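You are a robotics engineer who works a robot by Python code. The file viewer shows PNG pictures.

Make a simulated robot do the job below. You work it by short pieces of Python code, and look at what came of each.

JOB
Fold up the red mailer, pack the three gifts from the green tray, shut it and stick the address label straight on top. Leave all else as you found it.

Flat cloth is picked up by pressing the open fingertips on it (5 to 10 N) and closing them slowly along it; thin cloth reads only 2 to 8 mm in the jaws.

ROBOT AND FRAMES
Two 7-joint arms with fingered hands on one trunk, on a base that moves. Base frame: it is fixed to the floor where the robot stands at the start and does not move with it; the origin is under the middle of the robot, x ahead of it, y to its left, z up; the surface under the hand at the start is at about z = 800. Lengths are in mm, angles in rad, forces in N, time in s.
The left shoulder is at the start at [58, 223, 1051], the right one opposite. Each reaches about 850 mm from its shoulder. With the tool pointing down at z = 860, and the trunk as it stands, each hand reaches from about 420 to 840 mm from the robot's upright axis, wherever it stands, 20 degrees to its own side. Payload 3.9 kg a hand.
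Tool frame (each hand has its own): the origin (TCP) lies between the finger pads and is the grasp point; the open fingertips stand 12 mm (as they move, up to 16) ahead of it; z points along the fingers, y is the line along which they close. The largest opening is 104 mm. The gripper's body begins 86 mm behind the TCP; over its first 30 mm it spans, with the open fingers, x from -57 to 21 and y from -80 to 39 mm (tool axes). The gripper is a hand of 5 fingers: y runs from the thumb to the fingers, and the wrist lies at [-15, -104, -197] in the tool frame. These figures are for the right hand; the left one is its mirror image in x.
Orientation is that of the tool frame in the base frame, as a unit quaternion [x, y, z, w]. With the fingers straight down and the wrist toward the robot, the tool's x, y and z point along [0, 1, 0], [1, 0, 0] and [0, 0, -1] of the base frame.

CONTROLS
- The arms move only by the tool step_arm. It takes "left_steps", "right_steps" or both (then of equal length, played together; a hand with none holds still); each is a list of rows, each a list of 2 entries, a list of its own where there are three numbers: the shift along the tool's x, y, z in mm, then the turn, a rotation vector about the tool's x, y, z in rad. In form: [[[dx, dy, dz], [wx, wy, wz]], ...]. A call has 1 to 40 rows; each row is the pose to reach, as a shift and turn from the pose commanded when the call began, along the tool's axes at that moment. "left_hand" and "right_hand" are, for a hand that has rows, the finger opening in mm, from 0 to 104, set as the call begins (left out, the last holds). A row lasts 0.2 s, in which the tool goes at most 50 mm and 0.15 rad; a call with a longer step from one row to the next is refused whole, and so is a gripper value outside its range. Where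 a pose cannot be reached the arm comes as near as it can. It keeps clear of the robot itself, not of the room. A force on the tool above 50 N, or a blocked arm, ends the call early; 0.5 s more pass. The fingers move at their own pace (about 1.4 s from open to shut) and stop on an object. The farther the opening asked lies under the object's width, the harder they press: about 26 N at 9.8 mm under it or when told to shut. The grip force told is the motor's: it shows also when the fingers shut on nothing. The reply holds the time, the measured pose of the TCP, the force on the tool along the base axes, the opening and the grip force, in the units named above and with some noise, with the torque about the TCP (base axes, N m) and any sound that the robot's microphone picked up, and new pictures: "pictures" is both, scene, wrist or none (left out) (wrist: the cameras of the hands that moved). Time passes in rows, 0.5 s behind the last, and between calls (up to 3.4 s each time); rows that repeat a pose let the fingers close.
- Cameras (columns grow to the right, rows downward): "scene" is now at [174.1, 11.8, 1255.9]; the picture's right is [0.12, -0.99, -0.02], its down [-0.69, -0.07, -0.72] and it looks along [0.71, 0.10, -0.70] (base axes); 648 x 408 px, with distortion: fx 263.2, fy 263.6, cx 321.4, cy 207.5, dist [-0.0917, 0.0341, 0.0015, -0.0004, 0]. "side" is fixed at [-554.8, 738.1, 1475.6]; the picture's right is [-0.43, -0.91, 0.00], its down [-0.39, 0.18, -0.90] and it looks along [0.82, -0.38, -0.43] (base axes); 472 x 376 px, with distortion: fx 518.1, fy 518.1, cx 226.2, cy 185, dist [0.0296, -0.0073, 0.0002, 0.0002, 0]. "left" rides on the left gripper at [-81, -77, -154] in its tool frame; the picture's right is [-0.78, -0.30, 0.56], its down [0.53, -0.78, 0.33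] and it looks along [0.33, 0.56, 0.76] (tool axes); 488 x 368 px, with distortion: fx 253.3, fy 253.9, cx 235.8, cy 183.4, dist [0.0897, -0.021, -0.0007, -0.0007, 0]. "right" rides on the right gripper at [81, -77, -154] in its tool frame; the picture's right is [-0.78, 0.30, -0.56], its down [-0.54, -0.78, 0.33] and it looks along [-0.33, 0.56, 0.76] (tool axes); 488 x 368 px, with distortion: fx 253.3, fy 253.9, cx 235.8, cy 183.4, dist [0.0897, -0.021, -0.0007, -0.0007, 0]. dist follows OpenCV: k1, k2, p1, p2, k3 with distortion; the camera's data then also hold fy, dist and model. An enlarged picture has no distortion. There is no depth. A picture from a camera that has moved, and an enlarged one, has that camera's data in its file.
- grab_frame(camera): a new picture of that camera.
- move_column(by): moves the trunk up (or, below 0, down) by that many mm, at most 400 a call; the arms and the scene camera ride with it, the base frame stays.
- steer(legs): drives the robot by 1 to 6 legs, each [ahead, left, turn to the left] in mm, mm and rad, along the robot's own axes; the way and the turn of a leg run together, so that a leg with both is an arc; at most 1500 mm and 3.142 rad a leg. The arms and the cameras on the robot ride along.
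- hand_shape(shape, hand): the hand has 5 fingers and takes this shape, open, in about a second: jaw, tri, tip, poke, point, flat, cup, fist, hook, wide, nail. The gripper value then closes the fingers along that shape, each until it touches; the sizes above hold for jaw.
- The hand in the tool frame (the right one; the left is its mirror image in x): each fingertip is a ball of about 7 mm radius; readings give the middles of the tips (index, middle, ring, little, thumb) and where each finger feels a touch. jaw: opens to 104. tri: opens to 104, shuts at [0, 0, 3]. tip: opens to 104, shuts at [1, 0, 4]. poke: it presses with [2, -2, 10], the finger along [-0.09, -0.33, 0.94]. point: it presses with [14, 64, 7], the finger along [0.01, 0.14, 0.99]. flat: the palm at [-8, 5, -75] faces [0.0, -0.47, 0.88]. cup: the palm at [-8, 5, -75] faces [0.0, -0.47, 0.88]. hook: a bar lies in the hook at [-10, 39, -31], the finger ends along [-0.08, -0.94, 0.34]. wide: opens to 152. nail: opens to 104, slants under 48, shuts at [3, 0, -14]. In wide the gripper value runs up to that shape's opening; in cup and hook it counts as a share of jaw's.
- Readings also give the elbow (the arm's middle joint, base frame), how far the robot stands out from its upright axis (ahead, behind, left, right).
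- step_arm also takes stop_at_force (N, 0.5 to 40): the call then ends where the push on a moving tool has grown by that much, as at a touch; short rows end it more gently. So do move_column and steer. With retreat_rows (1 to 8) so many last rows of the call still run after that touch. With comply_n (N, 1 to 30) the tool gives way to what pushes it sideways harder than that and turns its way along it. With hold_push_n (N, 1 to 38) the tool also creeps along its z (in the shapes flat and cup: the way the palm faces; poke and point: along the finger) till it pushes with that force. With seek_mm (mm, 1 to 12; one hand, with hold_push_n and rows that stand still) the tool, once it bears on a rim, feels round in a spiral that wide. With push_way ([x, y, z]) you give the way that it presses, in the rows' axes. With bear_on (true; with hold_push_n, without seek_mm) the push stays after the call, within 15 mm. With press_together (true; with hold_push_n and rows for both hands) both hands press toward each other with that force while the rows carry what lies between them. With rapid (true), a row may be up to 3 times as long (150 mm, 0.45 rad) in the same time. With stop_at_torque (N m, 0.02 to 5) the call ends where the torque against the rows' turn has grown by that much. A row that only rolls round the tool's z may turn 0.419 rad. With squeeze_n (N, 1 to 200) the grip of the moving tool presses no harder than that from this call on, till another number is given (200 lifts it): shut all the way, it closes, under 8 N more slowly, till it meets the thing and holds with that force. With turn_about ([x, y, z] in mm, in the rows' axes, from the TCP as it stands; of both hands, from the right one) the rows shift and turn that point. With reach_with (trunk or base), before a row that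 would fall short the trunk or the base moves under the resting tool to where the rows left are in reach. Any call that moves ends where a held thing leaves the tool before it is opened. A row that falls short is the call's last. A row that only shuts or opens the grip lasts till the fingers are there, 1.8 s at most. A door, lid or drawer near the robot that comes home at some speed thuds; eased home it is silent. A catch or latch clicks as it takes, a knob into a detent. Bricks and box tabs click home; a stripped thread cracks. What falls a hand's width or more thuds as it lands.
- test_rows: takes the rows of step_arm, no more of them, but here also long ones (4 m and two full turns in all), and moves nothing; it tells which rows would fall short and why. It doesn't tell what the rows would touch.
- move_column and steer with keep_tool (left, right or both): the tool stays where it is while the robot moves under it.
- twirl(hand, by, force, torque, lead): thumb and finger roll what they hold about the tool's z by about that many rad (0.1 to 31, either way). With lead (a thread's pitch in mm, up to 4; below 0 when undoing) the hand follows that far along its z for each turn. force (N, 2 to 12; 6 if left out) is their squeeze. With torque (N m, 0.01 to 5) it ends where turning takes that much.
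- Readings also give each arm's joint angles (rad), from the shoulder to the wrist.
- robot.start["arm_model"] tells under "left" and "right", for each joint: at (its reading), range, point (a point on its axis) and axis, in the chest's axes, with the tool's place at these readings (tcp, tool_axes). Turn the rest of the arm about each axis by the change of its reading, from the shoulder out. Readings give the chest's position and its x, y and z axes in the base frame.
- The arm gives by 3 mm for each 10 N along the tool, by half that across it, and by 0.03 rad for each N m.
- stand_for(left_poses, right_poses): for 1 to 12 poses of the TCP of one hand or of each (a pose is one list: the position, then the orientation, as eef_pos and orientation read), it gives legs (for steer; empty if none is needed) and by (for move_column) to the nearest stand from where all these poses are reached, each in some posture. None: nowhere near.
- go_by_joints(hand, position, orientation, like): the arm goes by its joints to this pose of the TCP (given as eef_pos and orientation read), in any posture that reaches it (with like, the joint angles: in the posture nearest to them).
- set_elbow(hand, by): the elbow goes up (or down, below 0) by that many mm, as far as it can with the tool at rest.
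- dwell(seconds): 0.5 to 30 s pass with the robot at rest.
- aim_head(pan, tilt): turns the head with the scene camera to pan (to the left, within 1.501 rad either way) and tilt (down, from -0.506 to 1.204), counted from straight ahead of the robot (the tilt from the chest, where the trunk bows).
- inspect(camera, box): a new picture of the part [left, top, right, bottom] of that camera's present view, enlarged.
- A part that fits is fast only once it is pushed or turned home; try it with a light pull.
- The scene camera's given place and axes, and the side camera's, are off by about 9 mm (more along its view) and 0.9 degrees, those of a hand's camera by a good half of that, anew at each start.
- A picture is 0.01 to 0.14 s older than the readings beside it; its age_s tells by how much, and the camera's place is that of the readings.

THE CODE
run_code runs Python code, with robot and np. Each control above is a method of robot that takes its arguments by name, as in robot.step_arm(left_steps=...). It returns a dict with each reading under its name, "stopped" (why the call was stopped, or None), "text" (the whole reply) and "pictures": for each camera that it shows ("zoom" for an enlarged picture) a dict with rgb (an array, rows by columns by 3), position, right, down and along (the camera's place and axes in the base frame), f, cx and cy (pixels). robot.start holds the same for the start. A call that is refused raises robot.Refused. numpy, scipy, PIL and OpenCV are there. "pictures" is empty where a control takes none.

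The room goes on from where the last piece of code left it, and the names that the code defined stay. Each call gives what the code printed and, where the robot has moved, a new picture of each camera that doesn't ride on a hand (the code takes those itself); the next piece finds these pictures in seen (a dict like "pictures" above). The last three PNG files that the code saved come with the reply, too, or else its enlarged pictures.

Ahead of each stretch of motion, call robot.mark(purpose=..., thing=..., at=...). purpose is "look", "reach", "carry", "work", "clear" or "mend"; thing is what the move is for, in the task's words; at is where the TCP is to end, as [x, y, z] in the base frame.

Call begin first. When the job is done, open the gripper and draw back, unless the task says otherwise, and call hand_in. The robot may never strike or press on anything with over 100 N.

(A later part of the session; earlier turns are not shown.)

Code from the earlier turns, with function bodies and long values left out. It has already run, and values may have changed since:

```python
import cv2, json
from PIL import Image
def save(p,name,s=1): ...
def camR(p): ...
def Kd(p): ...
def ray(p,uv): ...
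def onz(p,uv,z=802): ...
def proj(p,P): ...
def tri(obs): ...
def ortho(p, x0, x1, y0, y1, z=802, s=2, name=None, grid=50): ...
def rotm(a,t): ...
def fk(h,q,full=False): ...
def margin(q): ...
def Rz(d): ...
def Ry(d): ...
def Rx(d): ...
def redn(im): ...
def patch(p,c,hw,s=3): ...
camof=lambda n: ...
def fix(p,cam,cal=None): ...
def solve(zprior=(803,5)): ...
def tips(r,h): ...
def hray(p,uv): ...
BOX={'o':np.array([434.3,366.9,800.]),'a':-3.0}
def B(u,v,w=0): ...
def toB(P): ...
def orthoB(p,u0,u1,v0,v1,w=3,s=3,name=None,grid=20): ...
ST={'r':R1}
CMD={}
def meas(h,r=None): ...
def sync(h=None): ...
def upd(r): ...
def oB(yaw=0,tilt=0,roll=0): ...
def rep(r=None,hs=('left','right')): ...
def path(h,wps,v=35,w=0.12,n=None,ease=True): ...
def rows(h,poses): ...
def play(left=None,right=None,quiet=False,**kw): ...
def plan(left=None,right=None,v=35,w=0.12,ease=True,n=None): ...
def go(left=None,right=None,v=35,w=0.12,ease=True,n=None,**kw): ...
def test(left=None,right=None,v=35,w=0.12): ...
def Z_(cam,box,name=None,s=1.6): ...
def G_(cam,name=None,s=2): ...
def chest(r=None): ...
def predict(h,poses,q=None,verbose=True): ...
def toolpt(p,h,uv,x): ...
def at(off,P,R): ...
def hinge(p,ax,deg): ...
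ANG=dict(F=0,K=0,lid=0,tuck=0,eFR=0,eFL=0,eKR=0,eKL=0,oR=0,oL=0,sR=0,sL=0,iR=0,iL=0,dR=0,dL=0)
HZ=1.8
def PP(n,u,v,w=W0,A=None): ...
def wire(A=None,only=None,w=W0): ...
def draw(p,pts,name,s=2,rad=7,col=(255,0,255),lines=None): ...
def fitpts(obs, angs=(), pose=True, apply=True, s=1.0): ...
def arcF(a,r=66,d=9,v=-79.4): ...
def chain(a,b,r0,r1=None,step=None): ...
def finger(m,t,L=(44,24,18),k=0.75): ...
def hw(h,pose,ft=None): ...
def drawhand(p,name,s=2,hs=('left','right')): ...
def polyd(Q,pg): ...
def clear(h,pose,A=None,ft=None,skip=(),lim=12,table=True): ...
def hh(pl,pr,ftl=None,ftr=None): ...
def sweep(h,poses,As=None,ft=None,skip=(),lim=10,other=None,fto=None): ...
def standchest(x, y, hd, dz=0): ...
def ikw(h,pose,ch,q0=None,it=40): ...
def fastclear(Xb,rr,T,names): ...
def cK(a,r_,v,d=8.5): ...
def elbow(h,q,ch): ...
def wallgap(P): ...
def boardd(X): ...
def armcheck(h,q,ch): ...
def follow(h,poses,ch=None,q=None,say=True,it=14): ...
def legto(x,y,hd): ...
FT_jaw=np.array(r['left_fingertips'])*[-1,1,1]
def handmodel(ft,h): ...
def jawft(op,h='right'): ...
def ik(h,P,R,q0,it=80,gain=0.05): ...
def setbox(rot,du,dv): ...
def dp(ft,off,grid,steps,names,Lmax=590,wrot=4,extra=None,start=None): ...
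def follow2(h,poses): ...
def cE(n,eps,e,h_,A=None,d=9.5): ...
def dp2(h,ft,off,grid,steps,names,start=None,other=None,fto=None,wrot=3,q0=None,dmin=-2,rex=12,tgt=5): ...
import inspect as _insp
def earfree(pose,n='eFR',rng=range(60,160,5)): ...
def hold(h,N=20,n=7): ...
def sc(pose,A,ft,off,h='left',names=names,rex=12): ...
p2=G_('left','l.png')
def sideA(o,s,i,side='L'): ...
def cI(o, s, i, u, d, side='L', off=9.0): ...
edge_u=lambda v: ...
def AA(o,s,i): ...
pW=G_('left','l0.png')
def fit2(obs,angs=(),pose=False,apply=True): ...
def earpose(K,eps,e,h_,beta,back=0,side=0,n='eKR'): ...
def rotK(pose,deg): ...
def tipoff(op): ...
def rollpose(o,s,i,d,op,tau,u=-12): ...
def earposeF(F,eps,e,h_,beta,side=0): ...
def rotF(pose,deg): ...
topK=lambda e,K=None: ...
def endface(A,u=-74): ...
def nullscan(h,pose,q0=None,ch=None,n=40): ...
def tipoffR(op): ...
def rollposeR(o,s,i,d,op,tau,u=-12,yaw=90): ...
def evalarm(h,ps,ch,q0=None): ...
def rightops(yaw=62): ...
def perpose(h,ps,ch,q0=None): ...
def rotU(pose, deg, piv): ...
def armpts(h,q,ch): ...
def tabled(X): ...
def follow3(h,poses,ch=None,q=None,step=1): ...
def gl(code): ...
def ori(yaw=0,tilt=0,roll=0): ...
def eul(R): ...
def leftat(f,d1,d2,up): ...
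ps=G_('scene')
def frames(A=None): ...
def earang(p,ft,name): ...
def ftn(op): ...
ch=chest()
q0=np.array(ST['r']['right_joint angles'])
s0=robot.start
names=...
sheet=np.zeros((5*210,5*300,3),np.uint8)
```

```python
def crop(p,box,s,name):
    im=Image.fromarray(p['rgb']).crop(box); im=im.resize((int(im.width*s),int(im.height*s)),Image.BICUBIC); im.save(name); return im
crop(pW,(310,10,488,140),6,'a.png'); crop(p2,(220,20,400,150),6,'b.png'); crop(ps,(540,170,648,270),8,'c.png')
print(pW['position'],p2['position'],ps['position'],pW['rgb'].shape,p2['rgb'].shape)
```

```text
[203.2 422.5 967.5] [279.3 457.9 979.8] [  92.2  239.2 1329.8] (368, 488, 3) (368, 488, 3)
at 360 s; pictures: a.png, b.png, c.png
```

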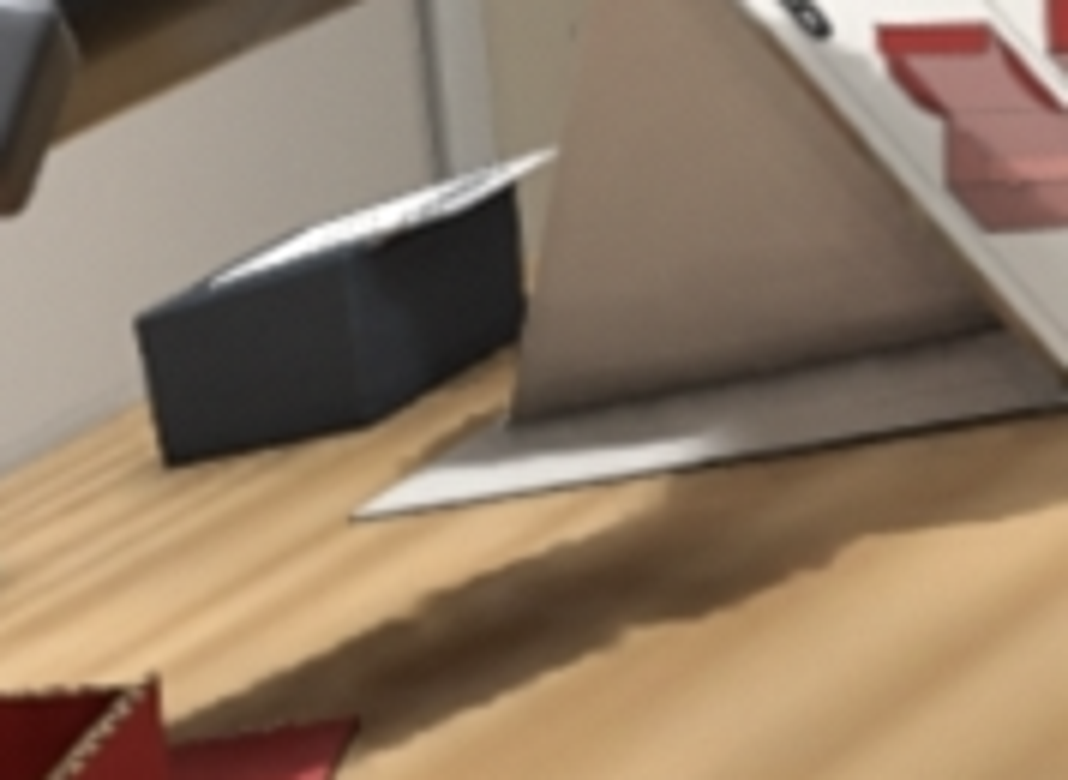

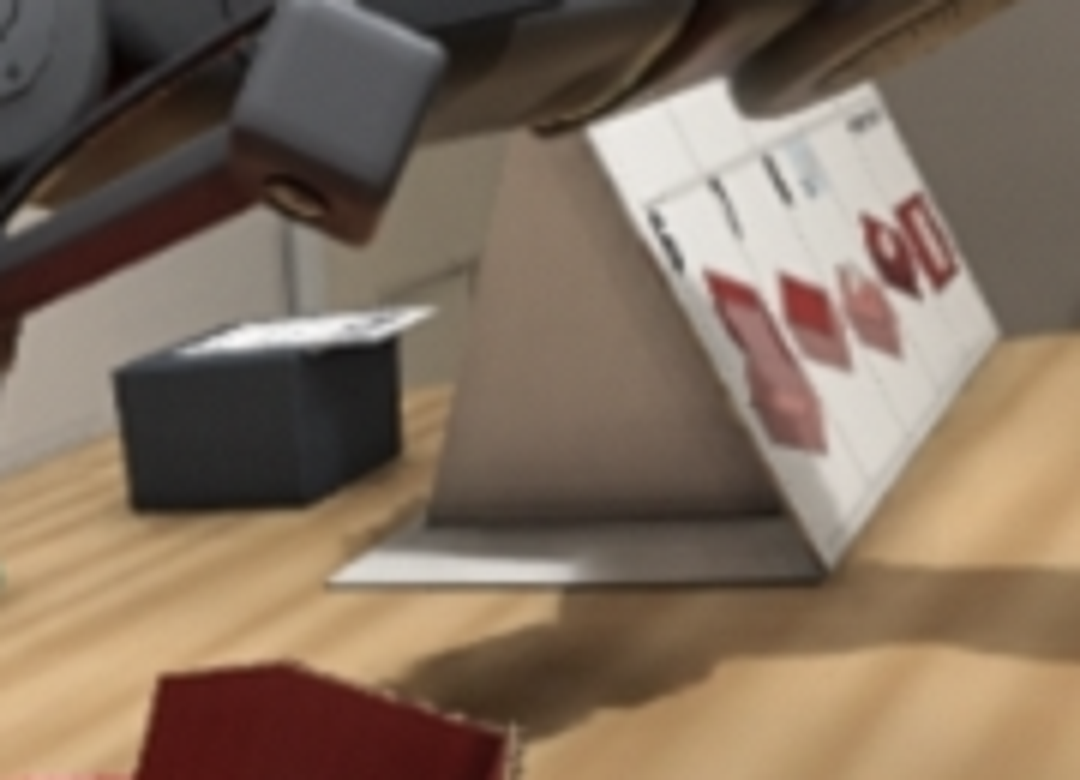

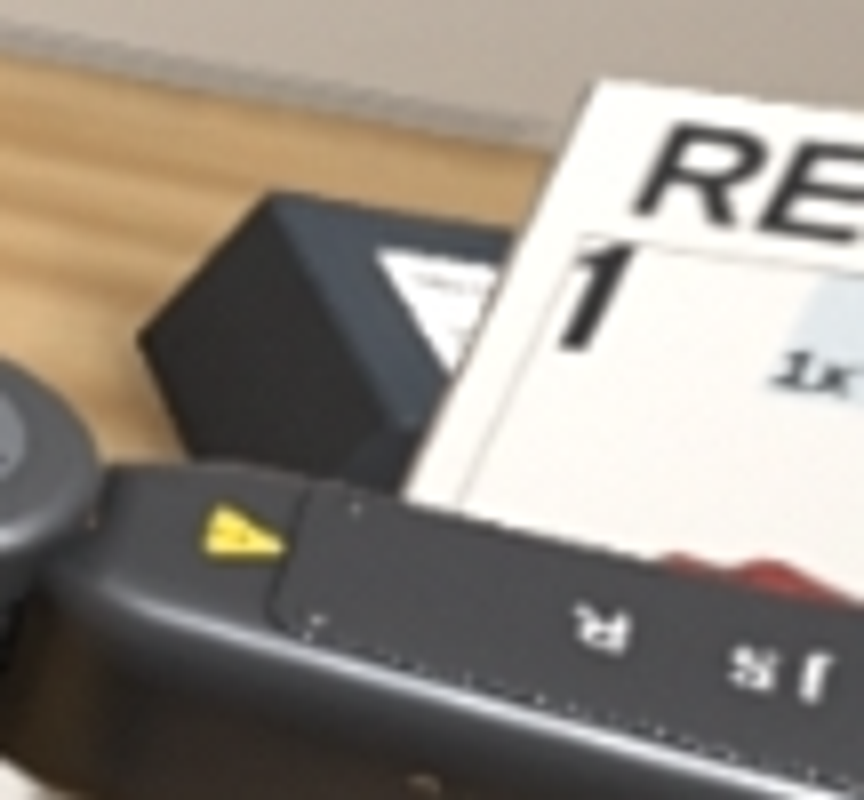

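```python
def tri3(lst):
    A_=np.zeros((3,3));b_=np.zeros(3);rs=[]
    for p,uv in lst:
        v=ray(p,np.array(uv,float)); v=v/np.linalg.norm(v); M=np.eye(3)-np.outer(v,v); A_+=M; b_+=M@p['position']; rs.append((M,p['position']))
    X=np.linalg.solve(A_,b_); return X,[round(float(np.linalg.norm(M@(X-o))),1) for M,o in rs]
cW=lambda x,y:(pW,(310+x/6-.5,10+y/6-.5)); c2=lambda x,y:(p2,(220+x/6-.5,20+y/6-.5)); cS=lambda x,y:(ps,(540+x/8-.5,170+y/8-.5))
for nm,l in dict(BLtop=[cW(137,320),c2(115,372),cS(273,193)],BLbot=[cW(165,465),c2(130,510),cS(137,340)],FLtop=[cW(350,255),c2(298,355),cS(400,432)],labBL=[cW(210,288),c2(178,352),cS(378,250)],FRtop=[cW(513,185),c2(400,335)],labFR=[cW(557,148),c2(437,308)],prop=[cW(512,425),c2(430,523)]).items(): print(nm,*tri3(l))
for nm,(p,uv),z in[('FLbot',cW(365,425),800),('FLbot',c2(305,505),800),('FRbot',c2(402,455),800),('prop',cW(512,425),802),('prop',c2(430,523),802),('foot',c2(328,583),801)]: print(nm,onz(p,np.array(uv),z))
```

```text
BLtop [ 741.8 -266.9  874.6] [0.9, 0.4, 0.6]
BLbot [ 741.2 -264.7  805.2] [1.2, 1.8, 0.7]
FLtop [ 633.4 -261.8  874.8] [0.8, 1.1, 0.4]
labBL [ 714.8 -285.7  877.5] [2.2, 1.8, 1.2]
FRtop [ 626.1 -367.9  866.1] [0.8, 0.8]
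labFR [ 598.  -349.   878.1] [0.4, 0.4]
prop [ 551.4 -213.3  806.3] [1.4, 1.4]
FLbot [ 649.5 -281.7  800. ]
FLbot [ 649.2 -287.   800. ]
FRbot [ 638.4 -391.7  800. ]
prop [ 557.8 -224.5  802. ]
prop [ 560.3 -235.7  802. ]
foot [ 571.3 -145.9  801. ]
at 360 s; pictures: none, as the robot has not moved
```

```python
def chestat(x,y,hd,dz):
    a=23.3-0.48*dz; return np.array([x+a*np.cos(hd),y+a*np.sin(hd),1056.4+1.05*dz]),Rz(np.degrees(hd))@Ry(9.7-0.075*dz)
print(chestat(-18.2,208.9,0.283,75),chest())
def bestq(h,p,ch,q0):
    q,m=ikw(h,p,ch,q0,120)
    if m<0: return None
    out=[]
    for o in nullscan(h,p,q,ch,30):
        qq=np.array(o[4]); X,rr=armpts(h,qq,ch); out.append((o[1],o[3],round(float((tabled(X)-rr).min())),elbow(h,qq,ch).round().tolist(),o[4]))
    return out
qn=np.array([1.3,0.5,-1.6,1.0,0.5,-0.3,1.5])
for dz in(0,-45,-80):
    ch=chestat(-18.2,208.9,0.283,dz); print('dz',dz)
    for P,yw in[((813,125,815),-3),((828,-21,815),-10),((811,-97,815),-20),((811,-97,815),-35),(B(-15,0,20),28)]:
        o=bestq('right',(np.array(P,float),ori(yw,8,0)),ch,qn)
        if o is None: print(P,yw,'none'); continue
        o=[x for x in o if x[0]>0.2]
        print(np.round(P),yw,' | '.join('%.2f/%d/%d z%d'%(x[0],x[1],x[2],x[3][2]) for x in o[::5]))
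```

```text
(array([ -30.4,  205.4, 1135.2]), array([[ 1. , -0.3,  0.1],
       [ 0.3,  1. ,  0. ],
       [-0.1,  0. ,  1. ]])) (array([ -29.6,  202.7, 1135.2]), array([[ 1. , -0.3,  0.1],
       [ 0.3,  1. ,  0. ],
       [-0.1, -0. ,  1. ]]))
dz 0
[813 125 815] -3 0.23/201/66 z938 | 0.39/155/44 z916 | 0.56/105/41 z913 | 0.73/63/61 z933 | 0.81/38/94 z966 | 0.81/36/137 z1009 | 0.58/58/144 z1064
[828 -21 815] -10 0.47/122/71 z943 | 0.61/82/51 z923 | 0.76/37/50 z922 | 0.76/5/69 z941 | 0.76/-3/104 z976 | 0.76/1/142 z1014 | 0.57/16/140 z1058
[811 -97 815] -20 0.52/89/62 z934 | 0.67/60/39 z911 | 0.84/12/39 z911 | 0.84/-16/60 z933 | 0.84/-23/96 z968 | 0.84/-31/133 z1006 | 0.66/-21/141 z1054
[811 -97 815] -35 0.25/12/141 z1083 | 0.71/-1/141 z1048 | 0.76/-6/130 z1002 | 0.76/-9/94 z966 | 0.76/3/65 z937 | 0.76/36/47 z919 | 0.61/80/53 z926 | 0.48/111/76 z949
[431. 455. 820.] 28 0.24/206/-52 z820 | 0.30/168/3 z875 | 0.42/155/87 z960 | 0.47/181/147 z1072 | 0.34/245/147 z1162
dz -45
[813 125 815] -3 0.21/207/15 z888 | 0.41/152/-11 z862 | 0.62/92/-7 z865 | 0.71/40/20 z892 | 0.80/7/62 z935 | 0.94/1/112 z984 | 0.57/28/144 z1047
[828 -21 815] -10 0.28/7/146 z1067 | 0.83/-15/143 z1015 | 0.95/-33/96 z969 | 0.84/-40/54 z926 | 0.75/-12/15 z887 | 0.71/41/-3 z870 | 0.56/100/3 z875
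[811 -97 815] -20 0.49/105/19 z891 | 0.67/64/-8 z864 | 0.67/2/-11 z861 | 0.70/-48/14 z887 | 0.79/-46/54 z926 | 0.91/-39/99 z971 | 0.73/-41/142 z1022 | 0.27/-25/146 z1068
[811 -97 815] -35 0.41/130/38 z911 | 0.57/96/5 z878 | 0.62/39/-5 z867 | 0.59/-15/11 z883 | 0.63/-44/46 z919 | 0.71/-38/87 z960 | 0.85/-23/140 z1013 | 0.39/-11/146 z1056
[431. 455. 820.] 28 0.23/170/26 z898 | 0.47/164/135 z1008 | 0.43/199/147 z1105 | 0.28/276/148 z1188
dz -80
[813 125 815] -3 0.21/45/141 z1073 | 0.64/3/131 z1023 | 0.83/-18/85 z957 | 0.69/1/30 z903 | 0.58/45/-13 z859 | 0.54/102/-41 z831 | 0.39/164/-42 z831
[828 -21 815] -10 0.40/152/-3 z869 | 0.59/101/-33 z839 | 0.59/39/-35 z837 | 0.64/-19/-10 z862 | 0.75/-62/30 z902 | 0.88/-52/76 z949 | 0.72/-26/124 z1004 | 0.26/-2/138 z1052
[811 -97 815] -20 0.47/115/-6 z866 | 0.59/77/-40 z832 | 0.55/12/-43 z830 | 0.59/-50/-18 z854 | 0.69/-61/23 z895 | 0.81/-48/69 z941 | 0.80/-46/120 z993 | 0.33/-37/137 z1039
[811 -97 815] -35 0.39/140/11 z883 | 0.56/107/-26 z846 | 0.51/47/-37 z836 | 0.48/-13/-21 z851 | 0.52/-62/15 z887 | 0.61/-61/58 z930 | 0.76/-40/112 z984 | 0.44/-22/134 z1030
[431. 455. 820.] 28 0.21/176/42 z914 | 0.48/171/133 z1032 | 0.41/212/147 z1124 | 0.25/295/147 z1195
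at 360 s; pictures: none, as the robot has not moved
```

```python
def worst(h,p,ch,q0):
    o=bestq(h,p,ch,q0)
    if o is None: return None
    o=[x for x in o if x[0]>0.25]
    if not o: return None
    return round(max(x[0] for x in o),2),min(x[1] for x in o),min(x[2] for x in o)
for st in[(25,209,0.283,75),(25,260,0.283,75),(25,260,0.45,75),(25,300,0.45,75),(25,260,0.45,120),(25,300,0.283,50),(25,300,0.6,75)]:
    ch=chestat(*st); out=[]
    for P,yw in[((813,125,815),-3),((828,-21,815),-15),((828,-21,815),-35),((811,-97,815),-20),((811,-97,815),-40)]:
        out.append(worst('right',(np.array(P,float),ori(yw,10,0)),ch,qn))
    print(st,out)
```

```text
(25, 209, 0.283, 75) [(np.float64(0.8), 45, 81), (np.float64(0.75), 12, 86), (np.float64(0.57), 43, 115), (np.float64(0.85), -26, 74), (np.float64(0.7), 8, 93)]
(25, 260, 0.283, 75) [(np.float64(0.87), 59, 70), (np.float64(0.73), 35, 89), (np.float64(0.59), 62, 111), (np.float64(0.78), -7, 83), (np.float64(0.66), 29, 100)]
(25, 260, 0.45, 75) [(np.float64(1.11), 28, 37), (np.float64(0.99), 11, 54), (np.float64(0.9), 25, 66), (np.float64(1.0), -19, 51), (np.float64(0.93), 8, 62)]
(25, 300, 0.45, 75) [(np.float64(1.13), 47, 36), (np.float64(0.94), 33, 61), (np.float64(0.88), 48, 69), (np.float64(0.92), -1, 63), (np.float64(0.87), 28, 71)]
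(25, 260, 0.45, 120) [(np.float64(0.86), 69, 98), (np.float64(0.72), 41, 118), (np.float64(0.58), 72, 135), (np.float64(0.76), -3, 113), (np.float64(0.64), 35, 129)]
(25, 300, 0.283, 50) [(np.float64(1.02), 52, 34), (np.float64(0.84), 35, 60), (np.float64(0.75), 55, 72), (np.float64(0.84), 1, 60), (np.float64(0.76), 33, 71)]
(25, 300, 0.6, 75) [(np.float64(1.2), 34, 16), (np.float64(1.09), 25, 41), (np.float64(1.03), 33, 45), (np.float64(1.06), -5, 44), (np.float64(1.03), 21, 49)]
at 360 s; pictures: none, as the robot has not moved
```

```python
ANG.update(sideA(90,90,90,'R'),eFR=90,eKR=90,dR=0,dL=0,tuck=0)
def mir(h): return -1 if h=='right' else 1
def flappt(h,lid,phi,up,d,off=8.7):
    n='dR' if h=='right' else 'dL'
    return PP(n,151.5+up,mir(h)*(110.7+d),HZ-off,{'lid':lid,n:phi})
def oH(h,yaw,tilt,roll): return oB(yaw,tilt,roll) if h=='right' else oB(-yaw,tilt,-roll)
def flappose(h,lid,phi,up,d,eu,op=104,off=8.7): return at(jawft(op,h)[0],flappt(h,lid,phi,up,d,off),oH(h,*eu))
def fmt(c): return {a:round(float(b),1) for a,b in sorted(c.items(),key=lambda kv:kv[1])}
stN=(15,265,0.283,75); chN=chestat(*stN)
for eu in[(20,25,20),(40,35,15),(60,40,5)]:
    print(eu)
    for lid,phi,up,d in[(2,0,90,52),(8,35,90,50),(10,70,90,48),(8,108,90,46),(6,97,108,28),(35,97,108,28),(60,97,108,28)]:
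        p=flappose('right',lid,phi,up,d,eu); A={'lid':lid,'dR':phi,'dL':phi}
        pL=flappose('left',lid,phi,up,d,eu)
        qL=np.array(ST['r']['left_joint angles'])
        print('  ',lid,phi,fmt(clear('right',p,A,FT_jaw,lim=3)),worst('right',p,chN,q0),'L',worst('left',pL,chN,qL),hh(pL,p,jawft(104,'left'),FT_jaw)[0])
```

```text
(20, 25, 20)
   2 0 {'idx/dR': -8.0, 'idxT/dR': 0.2, 'mid/dR': 2.0} (np.float64(0.67), 41, 6) L None 311
   8 35 {'idx/dR': -5.4, 'idxT/dR': 0.2} (np.float64(0.51), 46, -11) L None 299
   10 70 {'idxT/dR': 0.2, 'idx/dR': 1.1} (np.float64(0.41), 48, -24) L None 257
   8 108 {'idxT/dR': 0.2} (np.float64(0.38), 43, -29) L None 196
   6 97 {'idxT/dR': 0.2, 'idx/dR': 2.8} (np.float64(0.45), 41, -18) L None 218
   35 97 {'idxT/dR': 0.2, 'idx/dR': 2.5} (np.float64(0.29), 53, -25) L None 218
   60 97 {'idxT/dR': 0.2, 'idx/dR': 2.2} None L None 218
(40, 35, 15)
   2 0 {'idx/dR': -8.0, 'idxT/dR': 0.2} (np.float64(0.88), 41, -2) L (np.float64(0.49), 13, 189) 311
   8 35 {'idx/dR': -2.9, 'idxT/dR': 0.2} (np.float64(0.74), 66, -21) L (np.float64(0.34), 18, 200) 299
   10 70 {'idxT/dR': 0.2, 'idx/dR': 2.2} (np.float64(0.62), 86, -28) L None 257
   8 108 {'idxT/dR': 0.2} (np.float64(0.58), 72, 173) L None 196
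   6 97 {'idxT/dR': 0.2} (np.float64(0.65), 91, -21) L (np.float64(0.27), 325, 115) 218
   35 97 {'idxT/dR': 0.2} (np.float64(0.5), 87, 166) L None 218
   60 97 {'idxT/dR': 0.2} (np.float64(0.46), 88, 124) L None 218
(60, 40, 5)
   2 0 {'idx/dR': -7.8, 'idxT/dR': 0.2} (np.float64(1.15), 46, 38) L (np.float64(0.79), 9, 121) 311
   8 35 {'idxT/dR': 0.2, 'idx/dR': 0.3} (np.float64(1.09), 41, 11) L (np.float64(0.63), 12, 137) 299
   10 70 {'idxT/dR': 0.2} (np.float64(0.94), 42, -6) L (np.float64(0.52), 13, 150) 257
   8 108 {'idxT/dR': 0.2, 'midT/dR': 2.9} (np.float64(0.89), 42, -12) L (np.float64(0.48), 10, 132) 196
   6 97 {'idxT/dR': 0.2} (np.float64(0.97), 41, 6) L (np.float64(0.54), 10, 118) 218
   35 97 {'idxT/dR': 0.2} (np.float64(0.8), 47, -24) L (np.float64(0.4), 14, 155) 218
   60 97 {'idxT/dR': 0.2} (np.float64(0.76), 59, -26) L (np.float64(0.38), 15, 156) 218
at 360 s; pictures: none, as the robot has not moved
```

```python
cur=dict(BOX); qL=np.array(ST['r']['left_joint angles']); qR=np.array(ST['r']['right_joint angles'])
KEYS=[(2,0,90,52),(8,108,90,46),(6,97,108,28),(60,97,108,28)]
def nat(h,ps,ch,q):
    o=[]
    for p in ps:
        q,m=ikw(h,p,ch,q,80); X,rr=armpts(h,q,ch); o.append((m,armcheck(h,q,ch),(tabled(X)-rr).min()))
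    return tuple(np.round(np.min(o,0),2).tolist())
for st in[(15,240,0.283,75),(15,265,0.283,75)]:
  ch=chestat(*st); print(st,[worst('right',(np.array(P,float),ori(yw,10,0)),ch,qn) for P,yw in[((828,-21,815),-30),((811,-97,815),-40),((811,-97,815),-52)]])
  for o,a in[((515,410),16),((520,370),16),((490,380),12),((540,360),8)]:
    BOX['o']=np.array([*o,800.]);BOX['a']=a
    for eu in[(40,35,15),(55,40,10)]:
        pR_=[flappose('right',*k,eu) for k in KEYS]; pL_=[flappose('left',*k,eu) for k in KEYS]
        print(' ',o,a,eu,'R',nat('right',pR_,ch,qR),worst('right',pR_[0],ch,qR),'L',nat('left',pL_,ch,qL),worst('left',pL_[0],ch,qL),worst('left',pL_[3],ch,qL))
BOX.update(cur)
```

```text
(15, 240, 0.283, 75) [(np.float64(0.52), 62, 120), (np.float64(0.57), 32, 114), None]
  (515, 410) 16 (40, 35, 15) R (0.41, 50.44, 126.89) (np.float64(0.82), 47, -7) L (0.45, 37.2, 132.37) (np.float64(0.92), 43, 59) (np.float64(0.49), 36, 130)
  (515, 410) 16 (55, 40, 10) R (0.66, 25.88, 108.56) (np.float64(1.15), 25, 17) L (0.72, 62.89, 109.22) (np.float64(1.21), 53, 73) (np.float64(0.72), 37, 91)
  (520, 370) 16 (40, 35, 15) R (0.45, 32.03, 126.89) (np.float64(0.9), 28, -3) L (0.43, 38.64, 130.78) (np.float64(0.84), 46, 58) (np.float64(0.36), 294, 116)
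  (520, 370) 16 (55, 40, 10) R (0.68, 7.95, 108.56) (np.float64(1.18), 6, 22) L (0.65, 65.68, 108.73) (np.float64(1.14), 55, 63) (np.float64(0.65), 40, 88)
  (490, 380) 12 (40, 35, 15) R (0.28, 60.03, 126.89) (np.float64(0.66), 60, 174) L (0.45, 37.97, 134.14) (np.float64(0.89), 43, 59) (np.float64(0.45), 37, 133)
  (490, 380) 12 (55, 40, 10) R (0.48, 20.6, 108.56) (np.float64(0.9), 18, -12) L (0.68, 63.7, 109.58) (np.float64(1.18), 53, 70) (np.float64(0.68), 37, 94)
  (540, 360) 8 (40, 35, 15) R (0.36, 39.65, 126.89) (np.float64(0.77), 39, -18) L (0.45, 48.49, 126.89) (np.float64(0.94), 68, 64) (np.float64(0.66), 45, 89)
  (540, 360) 8 (55, 40, 10) R (0.57, 4.07, 108.56) (np.float64(1.02), 1, 2) L (0.82, 83.42, 108.56) (np.float64(0.94), 92, 88) (np.float64(0.91), 52, 69)
(15, 265, 0.283, 75) [(np.float64(0.52), 73, 121), (np.float64(0.53), 44, 119), None]
  (515, 410) 16 (40, 35, 15) R (0.44, 57.75, 126.89) (np.float64(0.85), 52, -7) L (0.45, 11.42, 132.37) (np.float64(0.87), 19, 62) (np.float64(0.38), 258, 119)
  (515, 410) 16 (55, 40, 10) R (0.66, 34.26, 108.56) (np.float64(1.15), 34, 18) L (0.67, 38.78, 109.22) (np.float64(1.16), 28, 66) (np.float64(0.67), 13, 91)
  (520, 370) 16 (40, 35, 15) R (0.46, 39.19, 126.89) (np.float64(0.91), 35, -3) L (0.38, 18.4, 130.78) (np.float64(0.77), 23, 76) (np.float64(0.34), 307, 118)
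  (520, 370) 16 (55, 40, 10) R (0.69, 15.78, 108.56) (np.float64(1.19), 15, 24) L (0.53, 41.46, 108.73) (np.float64(1.07), 31, 60) (np.float64(0.6), 18, 90)
  (490, 380) 12 (40, 35, 15) R (0.28, 64.23, 126.89) (np.float64(0.67), 63, -27) L (0.4, 11.63, 134.14) (np.float64(0.83), 20, 61) (np.float64(0.38), 261, 125)
  (490, 380) 12 (55, 40, 10) R (0.48, 28.47, 108.56) (np.float64(0.91), 26, -10) L (0.62, 40.08, 109.58) (np.float64(1.1), 29, 64) (np.float64(0.62), 14, 93)
  (540, 360) 8 (40, 35, 15) R (0.37, 44.55, 126.89) (np.float64(0.78), 43, -17) L (0.45, 24.04, 126.89) (np.float64(0.9), 46, 61) (np.float64(0.41), 210, 90)
  (540, 360) 8 (55, 40, 10) R (0.58, 10.18, 108.56) (np.float64(1.04), 9, 4) L (0.76, 61.02, 108.56) (np.float64(1.03), 67, 79) (np.float64(0.86), 30, 69)
at 360 s; pictures: none, as the robot has not moved
```

```python
cur=dict(BOX); NEW={'o':np.array([515,410,800.]),'a':16.}
rel={h:(toB(meas(h)[0]),Rz(-BOX['a'])@meas(h)[1]) for h in('left','right')}
relc={h:(toB(CMD[h][0]),Rz(-BOX['a'])@CMD[h][1]) for h in('left','right')}
print(rel['left'][0],relc['left'][0],rel['right'][0],relc['right'][0],eul(meas('right')[1]),eul(CMD['right'][1]))
def withbox(f,h,dw):
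    o=cur['o']+(NEW['o']-cur['o'])*f; a=cur['a']+(NEW['a']-cur['a'])*f
    return (o+Rz(a)@(rel[h][0]+[0,0,dw]),Rz(a)@rel[h][1])
wl=[withbox(f,'left',5) for f in(0.02,0.5,1)]; wr=[withbox(f,'right',-1) for f in(0.02,0.5,1)]
pp=plan(left=wl,right=wr,v=14,w=0.05); print(len(pp['left'])); follow3('left',pp['left'],step=3); q=follow3('right',pp['right'],step=3)
BOX.update(NEW)
eu=(42,33,15)
ks=[(1,-6,92,80),(2,0,92,54),(7,30,92,52),(10,60,92,50),(9,85,92,48),(8,108,92,46)]
fp=[flappose('right',*k,eu) for k in ks]
for k,p in zip(ks,fp): print(k,toB(p[0]),toB(FT_jaw[0]@p[1].T+p[0]),fmt(clear('right',p,{'lid':k[0],'dR':max(0,k[1])},FT_jaw,lim=8)),hh(withbox(1,'left',0),p,None,FT_jaw))
follow3('right',fp,q=q); print(worst('right',fp[0],chest(),q),worst('right',withbox(1,'right',0),chest(),q))
BOX.update(cur)
```

```text
[-9.7 98.  11.9] [-9.4 98.1 12.6] [ -13.1 -119.4   27.3] [ -14.  -119.5   12. ] [90. -5. -0.] [90. -6.  0.]
9
left 0.82/103/160 0.85/122/160 0.77/149/160 elbow [ 162.8  648.  1027.3]
right 0.66/137/176 0.71/125/180 0.75/110/180 elbow [ 396.5  -21.4 1111.1]
(1, -6, 92, 80) [  70.9 -222.1  136.7] [ 109.1 -189.4  166.6] {} (266, 'ring', 'idxT')
(2, 0, 92, 54) [  61.1 -197.5  137.7] [  99.3 -164.7  167.6] {'idx/dR': -8.2, 'idxT/dR': 0.2, 'mid/dR': 7.7} (242, 'palm', 'idxT')
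(7, 30, 92, 52) [  25.9 -192.9  138.1] [  64.1 -160.1  168. ] {'idx/dR': -3.4, 'idxT/dR': 0.2} (229, 'palm', 'idxT')
(10, 60, 92, 50) [   0.7 -176.   135.5] [  38.9 -143.2  165.4] {'idxT/dR': 0.2, 'idx/dR': 1.6} (208, 'palm', 'idxT')
(9, 85, 92, 48) [  -5.8 -156.3  135.8] [  32.3 -123.6  165.8] {'idxT/dR': 0.2, 'idx/dR': 3.3} (189, 'palm', 'idxT')
(8, 108, 92, 46) [  -3.6 -137.5  136.7] [  34.5 -104.8  166.7] {'idxT/dR': 0.2, 'idx/dR': 4.3, 'midT/dR': 7.9} (172, 'palm', 'idxT')
right 0.68/39/185 0.60/52/186 0.51/60/187 0.45/76/184 0.45/90/185 0.45/99/185 elbow [ 355.1 -161.6 1151.9]
(np.float64(0.85), 33, 33) (np.float64(0.82), 82, 67)
at 360 s; pictures: none, as the robot has not moved
```

```python
robot.mark(purpose='carry',thing='red mailer',at=pp['right'][-1][0].tolist())
pl2=plan(left=wl,right=wr,v=12,w=0.04)
r=play(left=pl2['left'],right=pl2['right'])
BOX.update(NEW); rep()
if not r['stopped']:
    robot.mark(purpose='work',thing='red mailer (hold its floor down)',at=B(-10,98,12).tolist())
    r=hold('left',18,n=5)
z1=Z_('scene',[200,80,460,280]); draw(z1,[],'a.png',2.2,lines=wire(ANG))
```

```text
left tcpB [47.  17.6 12.1] F [-2.   1.8 18.5] w 83.1 g 0.4 elbB [-158.9  295.8  223.8] marg 0.73
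right tcpB [  -0.9 -193.2   27.9] F [0.8 2.9 0.6] w 9.7 g 25.6 elbB [-267.8 -410.6  313.1] marg 0.75
  > left_touch: [[-9.8, 52.8, 9.4], [9.5, 50.4, 9.9], -, -, [-9.0, -25.7, -65.1]]
  > right_touch: [[4.3, 7.7, 4.2], [-11.7, 8.2, 3.1], [-28.3, 8.4, -1.2], [-41.8, 7.8, -12.4], [-0.3, -1.8, 1.4]]
  > left joints allow a turn about the tool's z of: [0.873, -0.698]
  > right joints allow a turn about the tool's z of: [0.524, -0.873]
left tcpB [-11.5  96.8  12.1] F [-2.3  1.3 18.5] w 83.1 g 0.4 elbB [-271.3  325.4  223.8] marg 0.73
right tcpB [ -13.8 -119.3   27.9] F [0.1 3.  0.6] w 9.7 g 25.6 elbB [-229.  -388.1  313.1] marg 0.75
  > left_touch: [[-9.8, 52.8, 9.4], [9.5, 50.4, 9.9], -, -, [-9.0, -25.7, -65.1]]
  > right_touch: [[4.3, 7.7, 4.2], [-11.7, 8.2, 3.1], [-28.3, 8.4, -1.2], [-41.8, 7.8, -12.4], [-0.3, -1.8, 1.4]]
  > left joints allow a turn about the tool's z of: [0.873, -0.698]
  > right joints allow a turn about the tool's z of: [0.524, -0.873]
left tcpB [-11.3  97.2  12.1] F [-2.8  0.1 18.1] w 83.3 g 0.0 elbB [-271.3  325.4  223.8] marg 0.73
  > left_touch: [[-10.1, 54.0, 9.8], [10.5, 50.2, 10.5], -, -, [-8.5, -24.6, -65.8]]
  > right_touch: [[4.6, 7.4, 3.7], [-11.1, 8.3, 2.7], [-27.6, 7.4, -1.2], [-41.5, 8.5, -12.2], [0.8, -2.4, 0.7]]
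  > left joints allow a turn about the tool's z of: [0.873, -0.698]
at 364 s; pictures: scene, side, a.png
```

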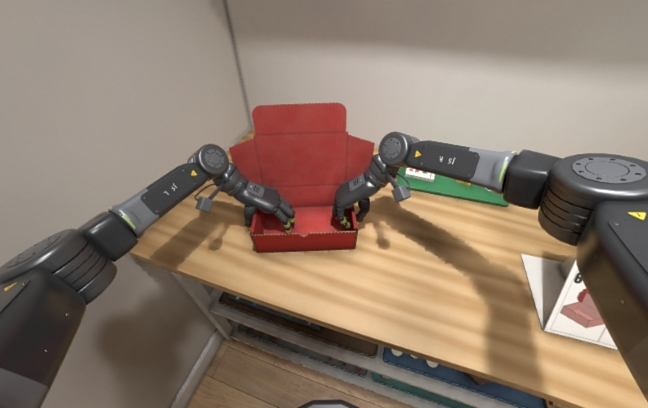

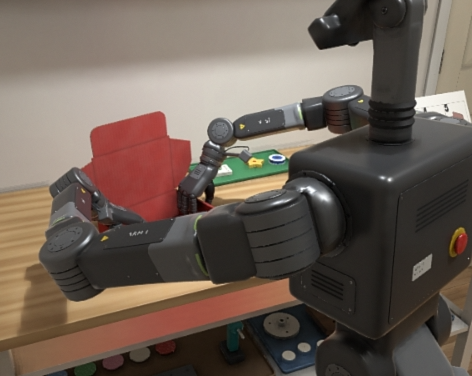

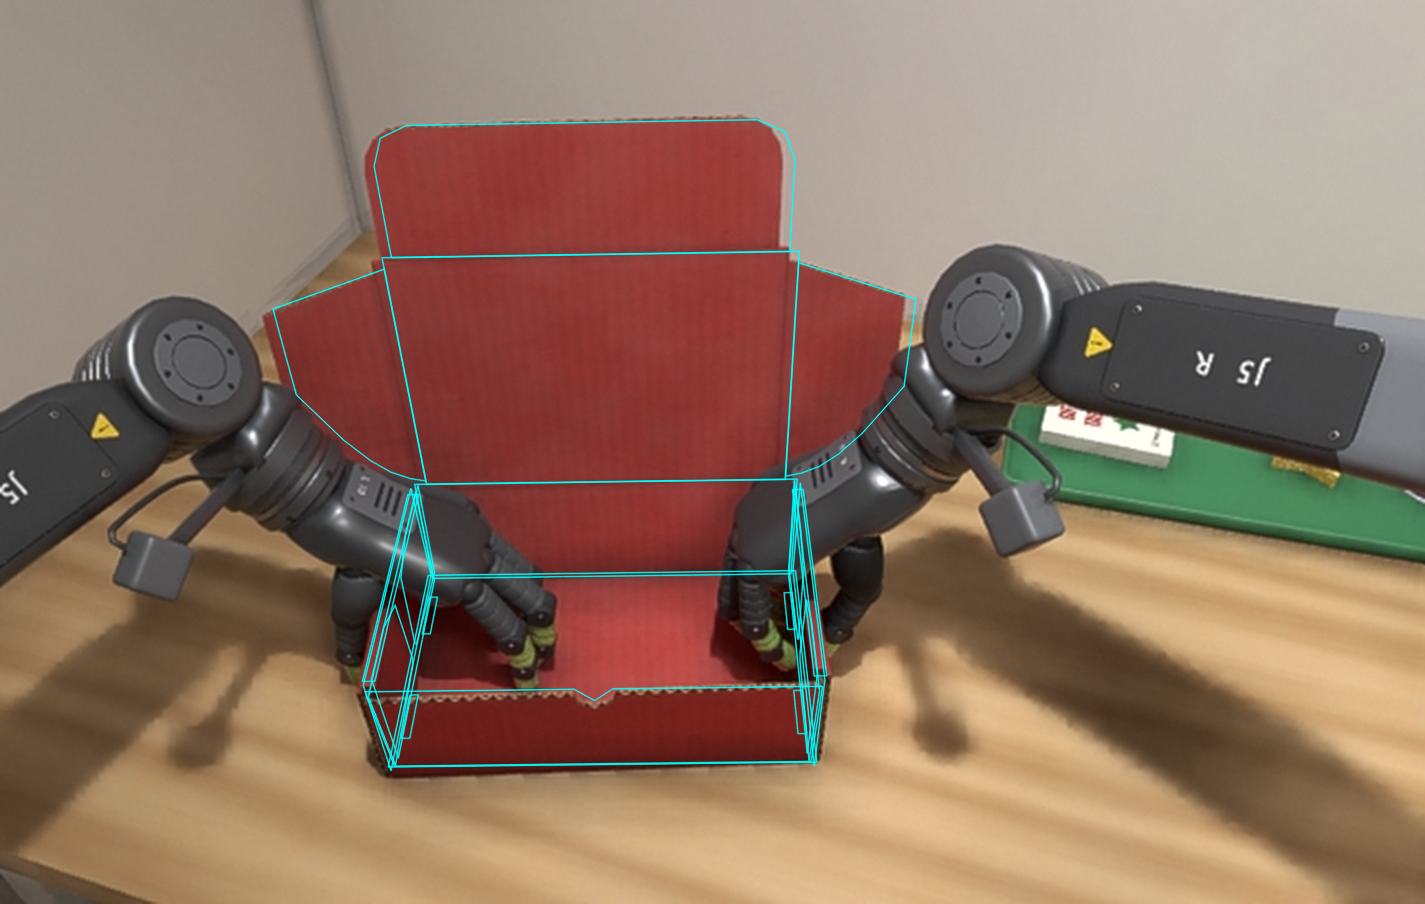

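```python
obs=[(z1,(264,317),2.2,'dL',(272,176)),(z1,(906,296),2.2,'dR',(272,-176)),(z1,(371,261),2.2,'lid',(301,110.7)),(z1,(791,246),2.2,'lid',(301,-110.7)),(z1,(364,697),2.2,'F',(-151.7,118,1.8)),(z1,(821,685),2.2,'F',(-151.7,-118,1.8)),(z1,(386,774),2.2,'oL',(-78,121,0.3)),(z1,(818,764),2.2,'oR',(-78,-121,0.3))]
fit2(obs,('lid','F'),pose=True); draw(z1,[],'a.png',2.2,lines=wire(ANG))
eu=(42,33,15)
ks=[(1,0,92,84,eu,104,22),(1,0,92,54,eu,104,19),(5,18,92,53,eu,104,14),(9,42,92,52,eu,104,11),(10,66,92,50),(9,88,92,48),(8,108,92,46)]
fp=[flappose('right',*(k if len(k)>4 else k+(eu,))) for k in ks]
Pm,Rm=meas('right')
wa=[(Pm+[0,0,8],Rm),(B(-16,-126,92),oB(84,6,2)),(B(-8,-205,128),oB(62,22,8)),(B(30,-245,138),oB(47,31,14))]
p1=plan(right=wa+fp[:1],v=26,w=0.11)['right']; print(len(p1)); sweep('right',p1[3:],ft=FT_jaw,lim=16); follow3('right',p1+fp)
print([toB(p[0]).round().tolist() for p in p1])
```

```text
box [513.4 411.2 800. ] 17.40 {'lid': 2.2, 'F': 85.4} res [1.8 0.6 0.7 1.6 0.7 0.8 1.5 1.1]
15
right {} hands 
right 0.77/100/194 0.80/95/209 0.84/91/221 0.86/86/225 0.85/84/227 0.82/82/227 0.81/72/224 0.80/58/219 0.79/48/214 0.79/38/208 0.78/30/202 0.78/25/196 0.77/24/192 0.76/28/189 0.75/34/185 0.75/34/185 0.68/49/185 0.62/52/187 0.56/61/186 0.49/75/184 0.45/86/184 0.45/94/185 elbow [ 358.4 -162.5 1145.2]
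[[-15.0, -121.0, 44.0], [-16.0, -122.0, 64.0], [-16.0, -124.0, 83.0], [-16.0, -128.0, 96.0], [-16.0, -139.0, 105.0], [-16.0, -156.0, 113.0], [-14.0, -177.0, 120.0], [-11.0, -196.0, 125.0], [-5.0, -211.0, 130.0], [4.0, -224.0, 134.0], [15.0, -236.0, 137.0], [27.0, -244.0, 138.0], [41.0, -245.0, 138.0], [58.0, -238.0, 137.0], [76.0, -227.0, 136.0]]
at 364 s; pictures: a.png
```

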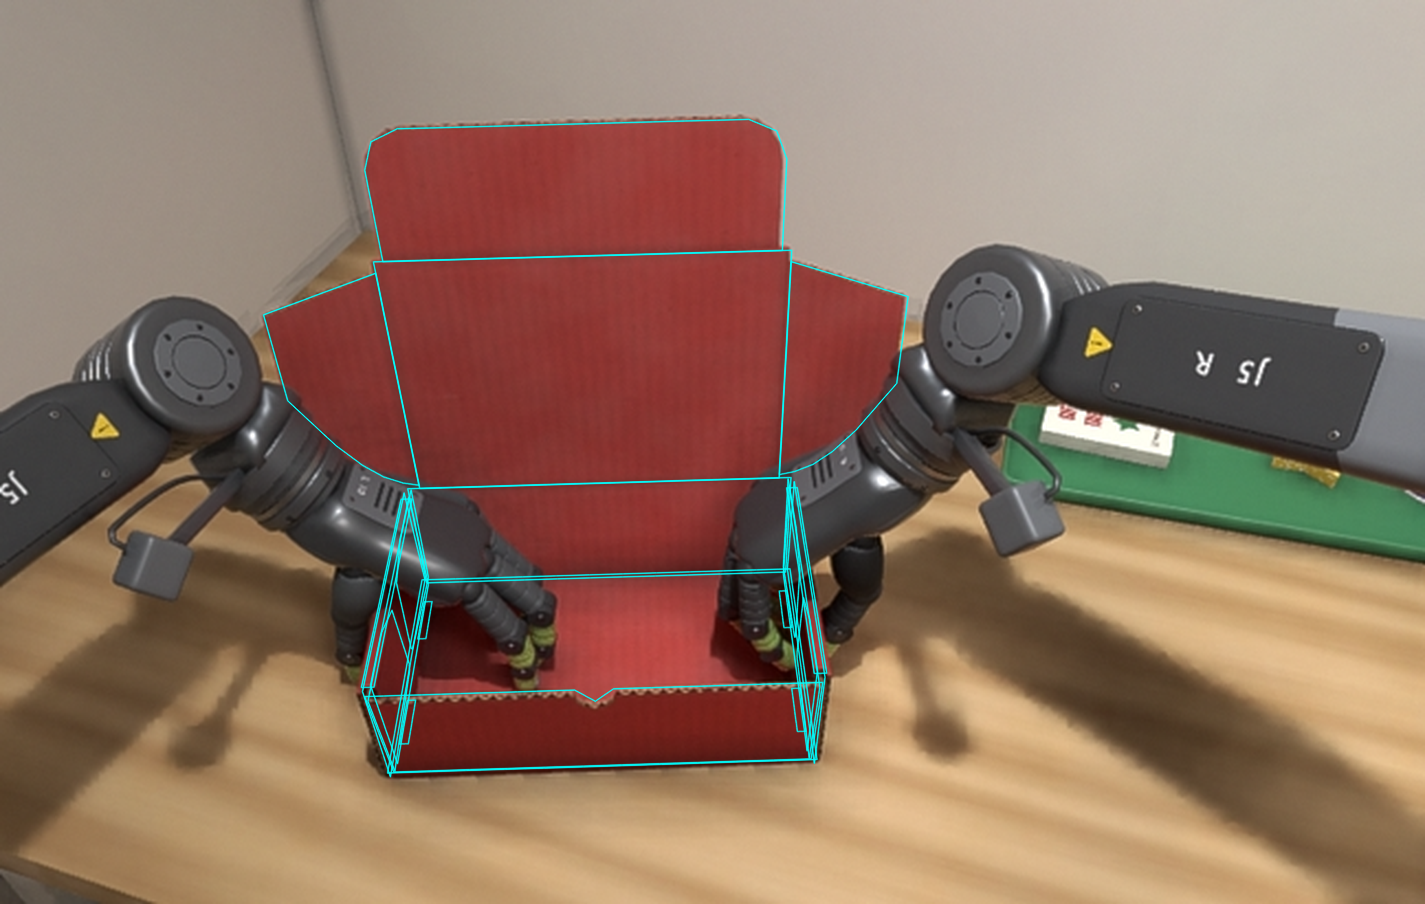

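```python
eu=(38,31,16)
ks=[(1,0,92,82,eu,104,22),(1,0,92,54,eu,104,19),(5,18,92,53,eu,104,14),(9,42,92,52,eu,104,11),(10,66,92,50),(9,88,92,48),(8,108,92,46)]
fp=[flappose('right',*(k if len(k)>4 else k+(eu,))) for k in ks]
wa=[(Pm+[0,0,8],Rm),(B(-16,-124,90),oB(80,6,2)),(B(-10,-185,126),oB(54,20,9)),(B(28,-228,138),oB(40,29,15))]
p1=[CMD['right']]*2+plan(right=wa+fp[:1],v=26,w=0.11)['right']; sv=CMD['right']; CMD['right']=p1[-1]; p2_=path('right',fp[1:],v=14,ease=False); CMD['right']=sv
print(len(p1),len(p2_)); sweep('right',p1[5:],ft=FT_jaw,lim=16); follow3('right',p1+p2_,step=2)
robot.mark(purpose='work',thing="right dust flap of the mailer's lid",at=p2_[-1][0].tolist())
r=play(right=p1+p2_,right_hand=104,squeeze_n=200); rep(r,['left'])
z1=Z_('scene',[200,80,460,280]); draw(z1,[],'a.png',2.2,lines=wire({'lid':8,'dR':108},['lid','dR','dL']))
pl=G_('left'); draw(pl,[],'c.png',2,lines=wire({'lid':8,'dR':108},['lid','dR']))
pr=G_('right'); draw(pr,[],'b.png',2,lines=wire({'lid':8,'dR':108},['lid','dR']))
```

```text
17 11
right {'idxT/dR': (13.5, 10)} hands 
right 0.74/102/180 0.76/99/194 0.82/90/219 0.73/86/226 0.61/85/225 0.51/72/219 0.48/55/209 0.48/43/198 0.53/43/192 0.45/58/193 0.45/63/195 0.45/73/194 0.45/88/192 0.41/105/192 elbow [ 361.6 -150.4 1177.7]
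right tcpB [  -6.1 -139.7  137.6] F [ 0.5 -1.8 -0.4] w 101.4 g 0.1 elbB [-311.3 -490.3  376.6] marg 0.38
  > left_touch: [[-10.1, 53.7, 10.0], [8.8, 48.4, 10.4], -, -, [-9.2, -26.7, -64.8]]
  > right_touch: [[10.0, 54.3, 10.9], -, -, -, -]
  > right joints allow a turn about the tool's z of: [3.316, -6.283]
left tcpB [-7.8 94.9 12.2] F [-2.7  1.8 17.8] w 81.9 g 1.2 elbB [-261.7  333.3  221.4] marg 0.73
  > left_touch: [[-10.1, 53.7, 10.0], [8.8, 48.4, 10.4], -, -, [-9.2, -26.7, -64.8]]
  > right_touch: [[10.0, 54.3, 10.9], -, -, -, -]
  > right joints allow a turn about the tool's z of: [3.316, -6.283]
at 372 s; pictures: scene, side, a.png, c.png, b.png
```

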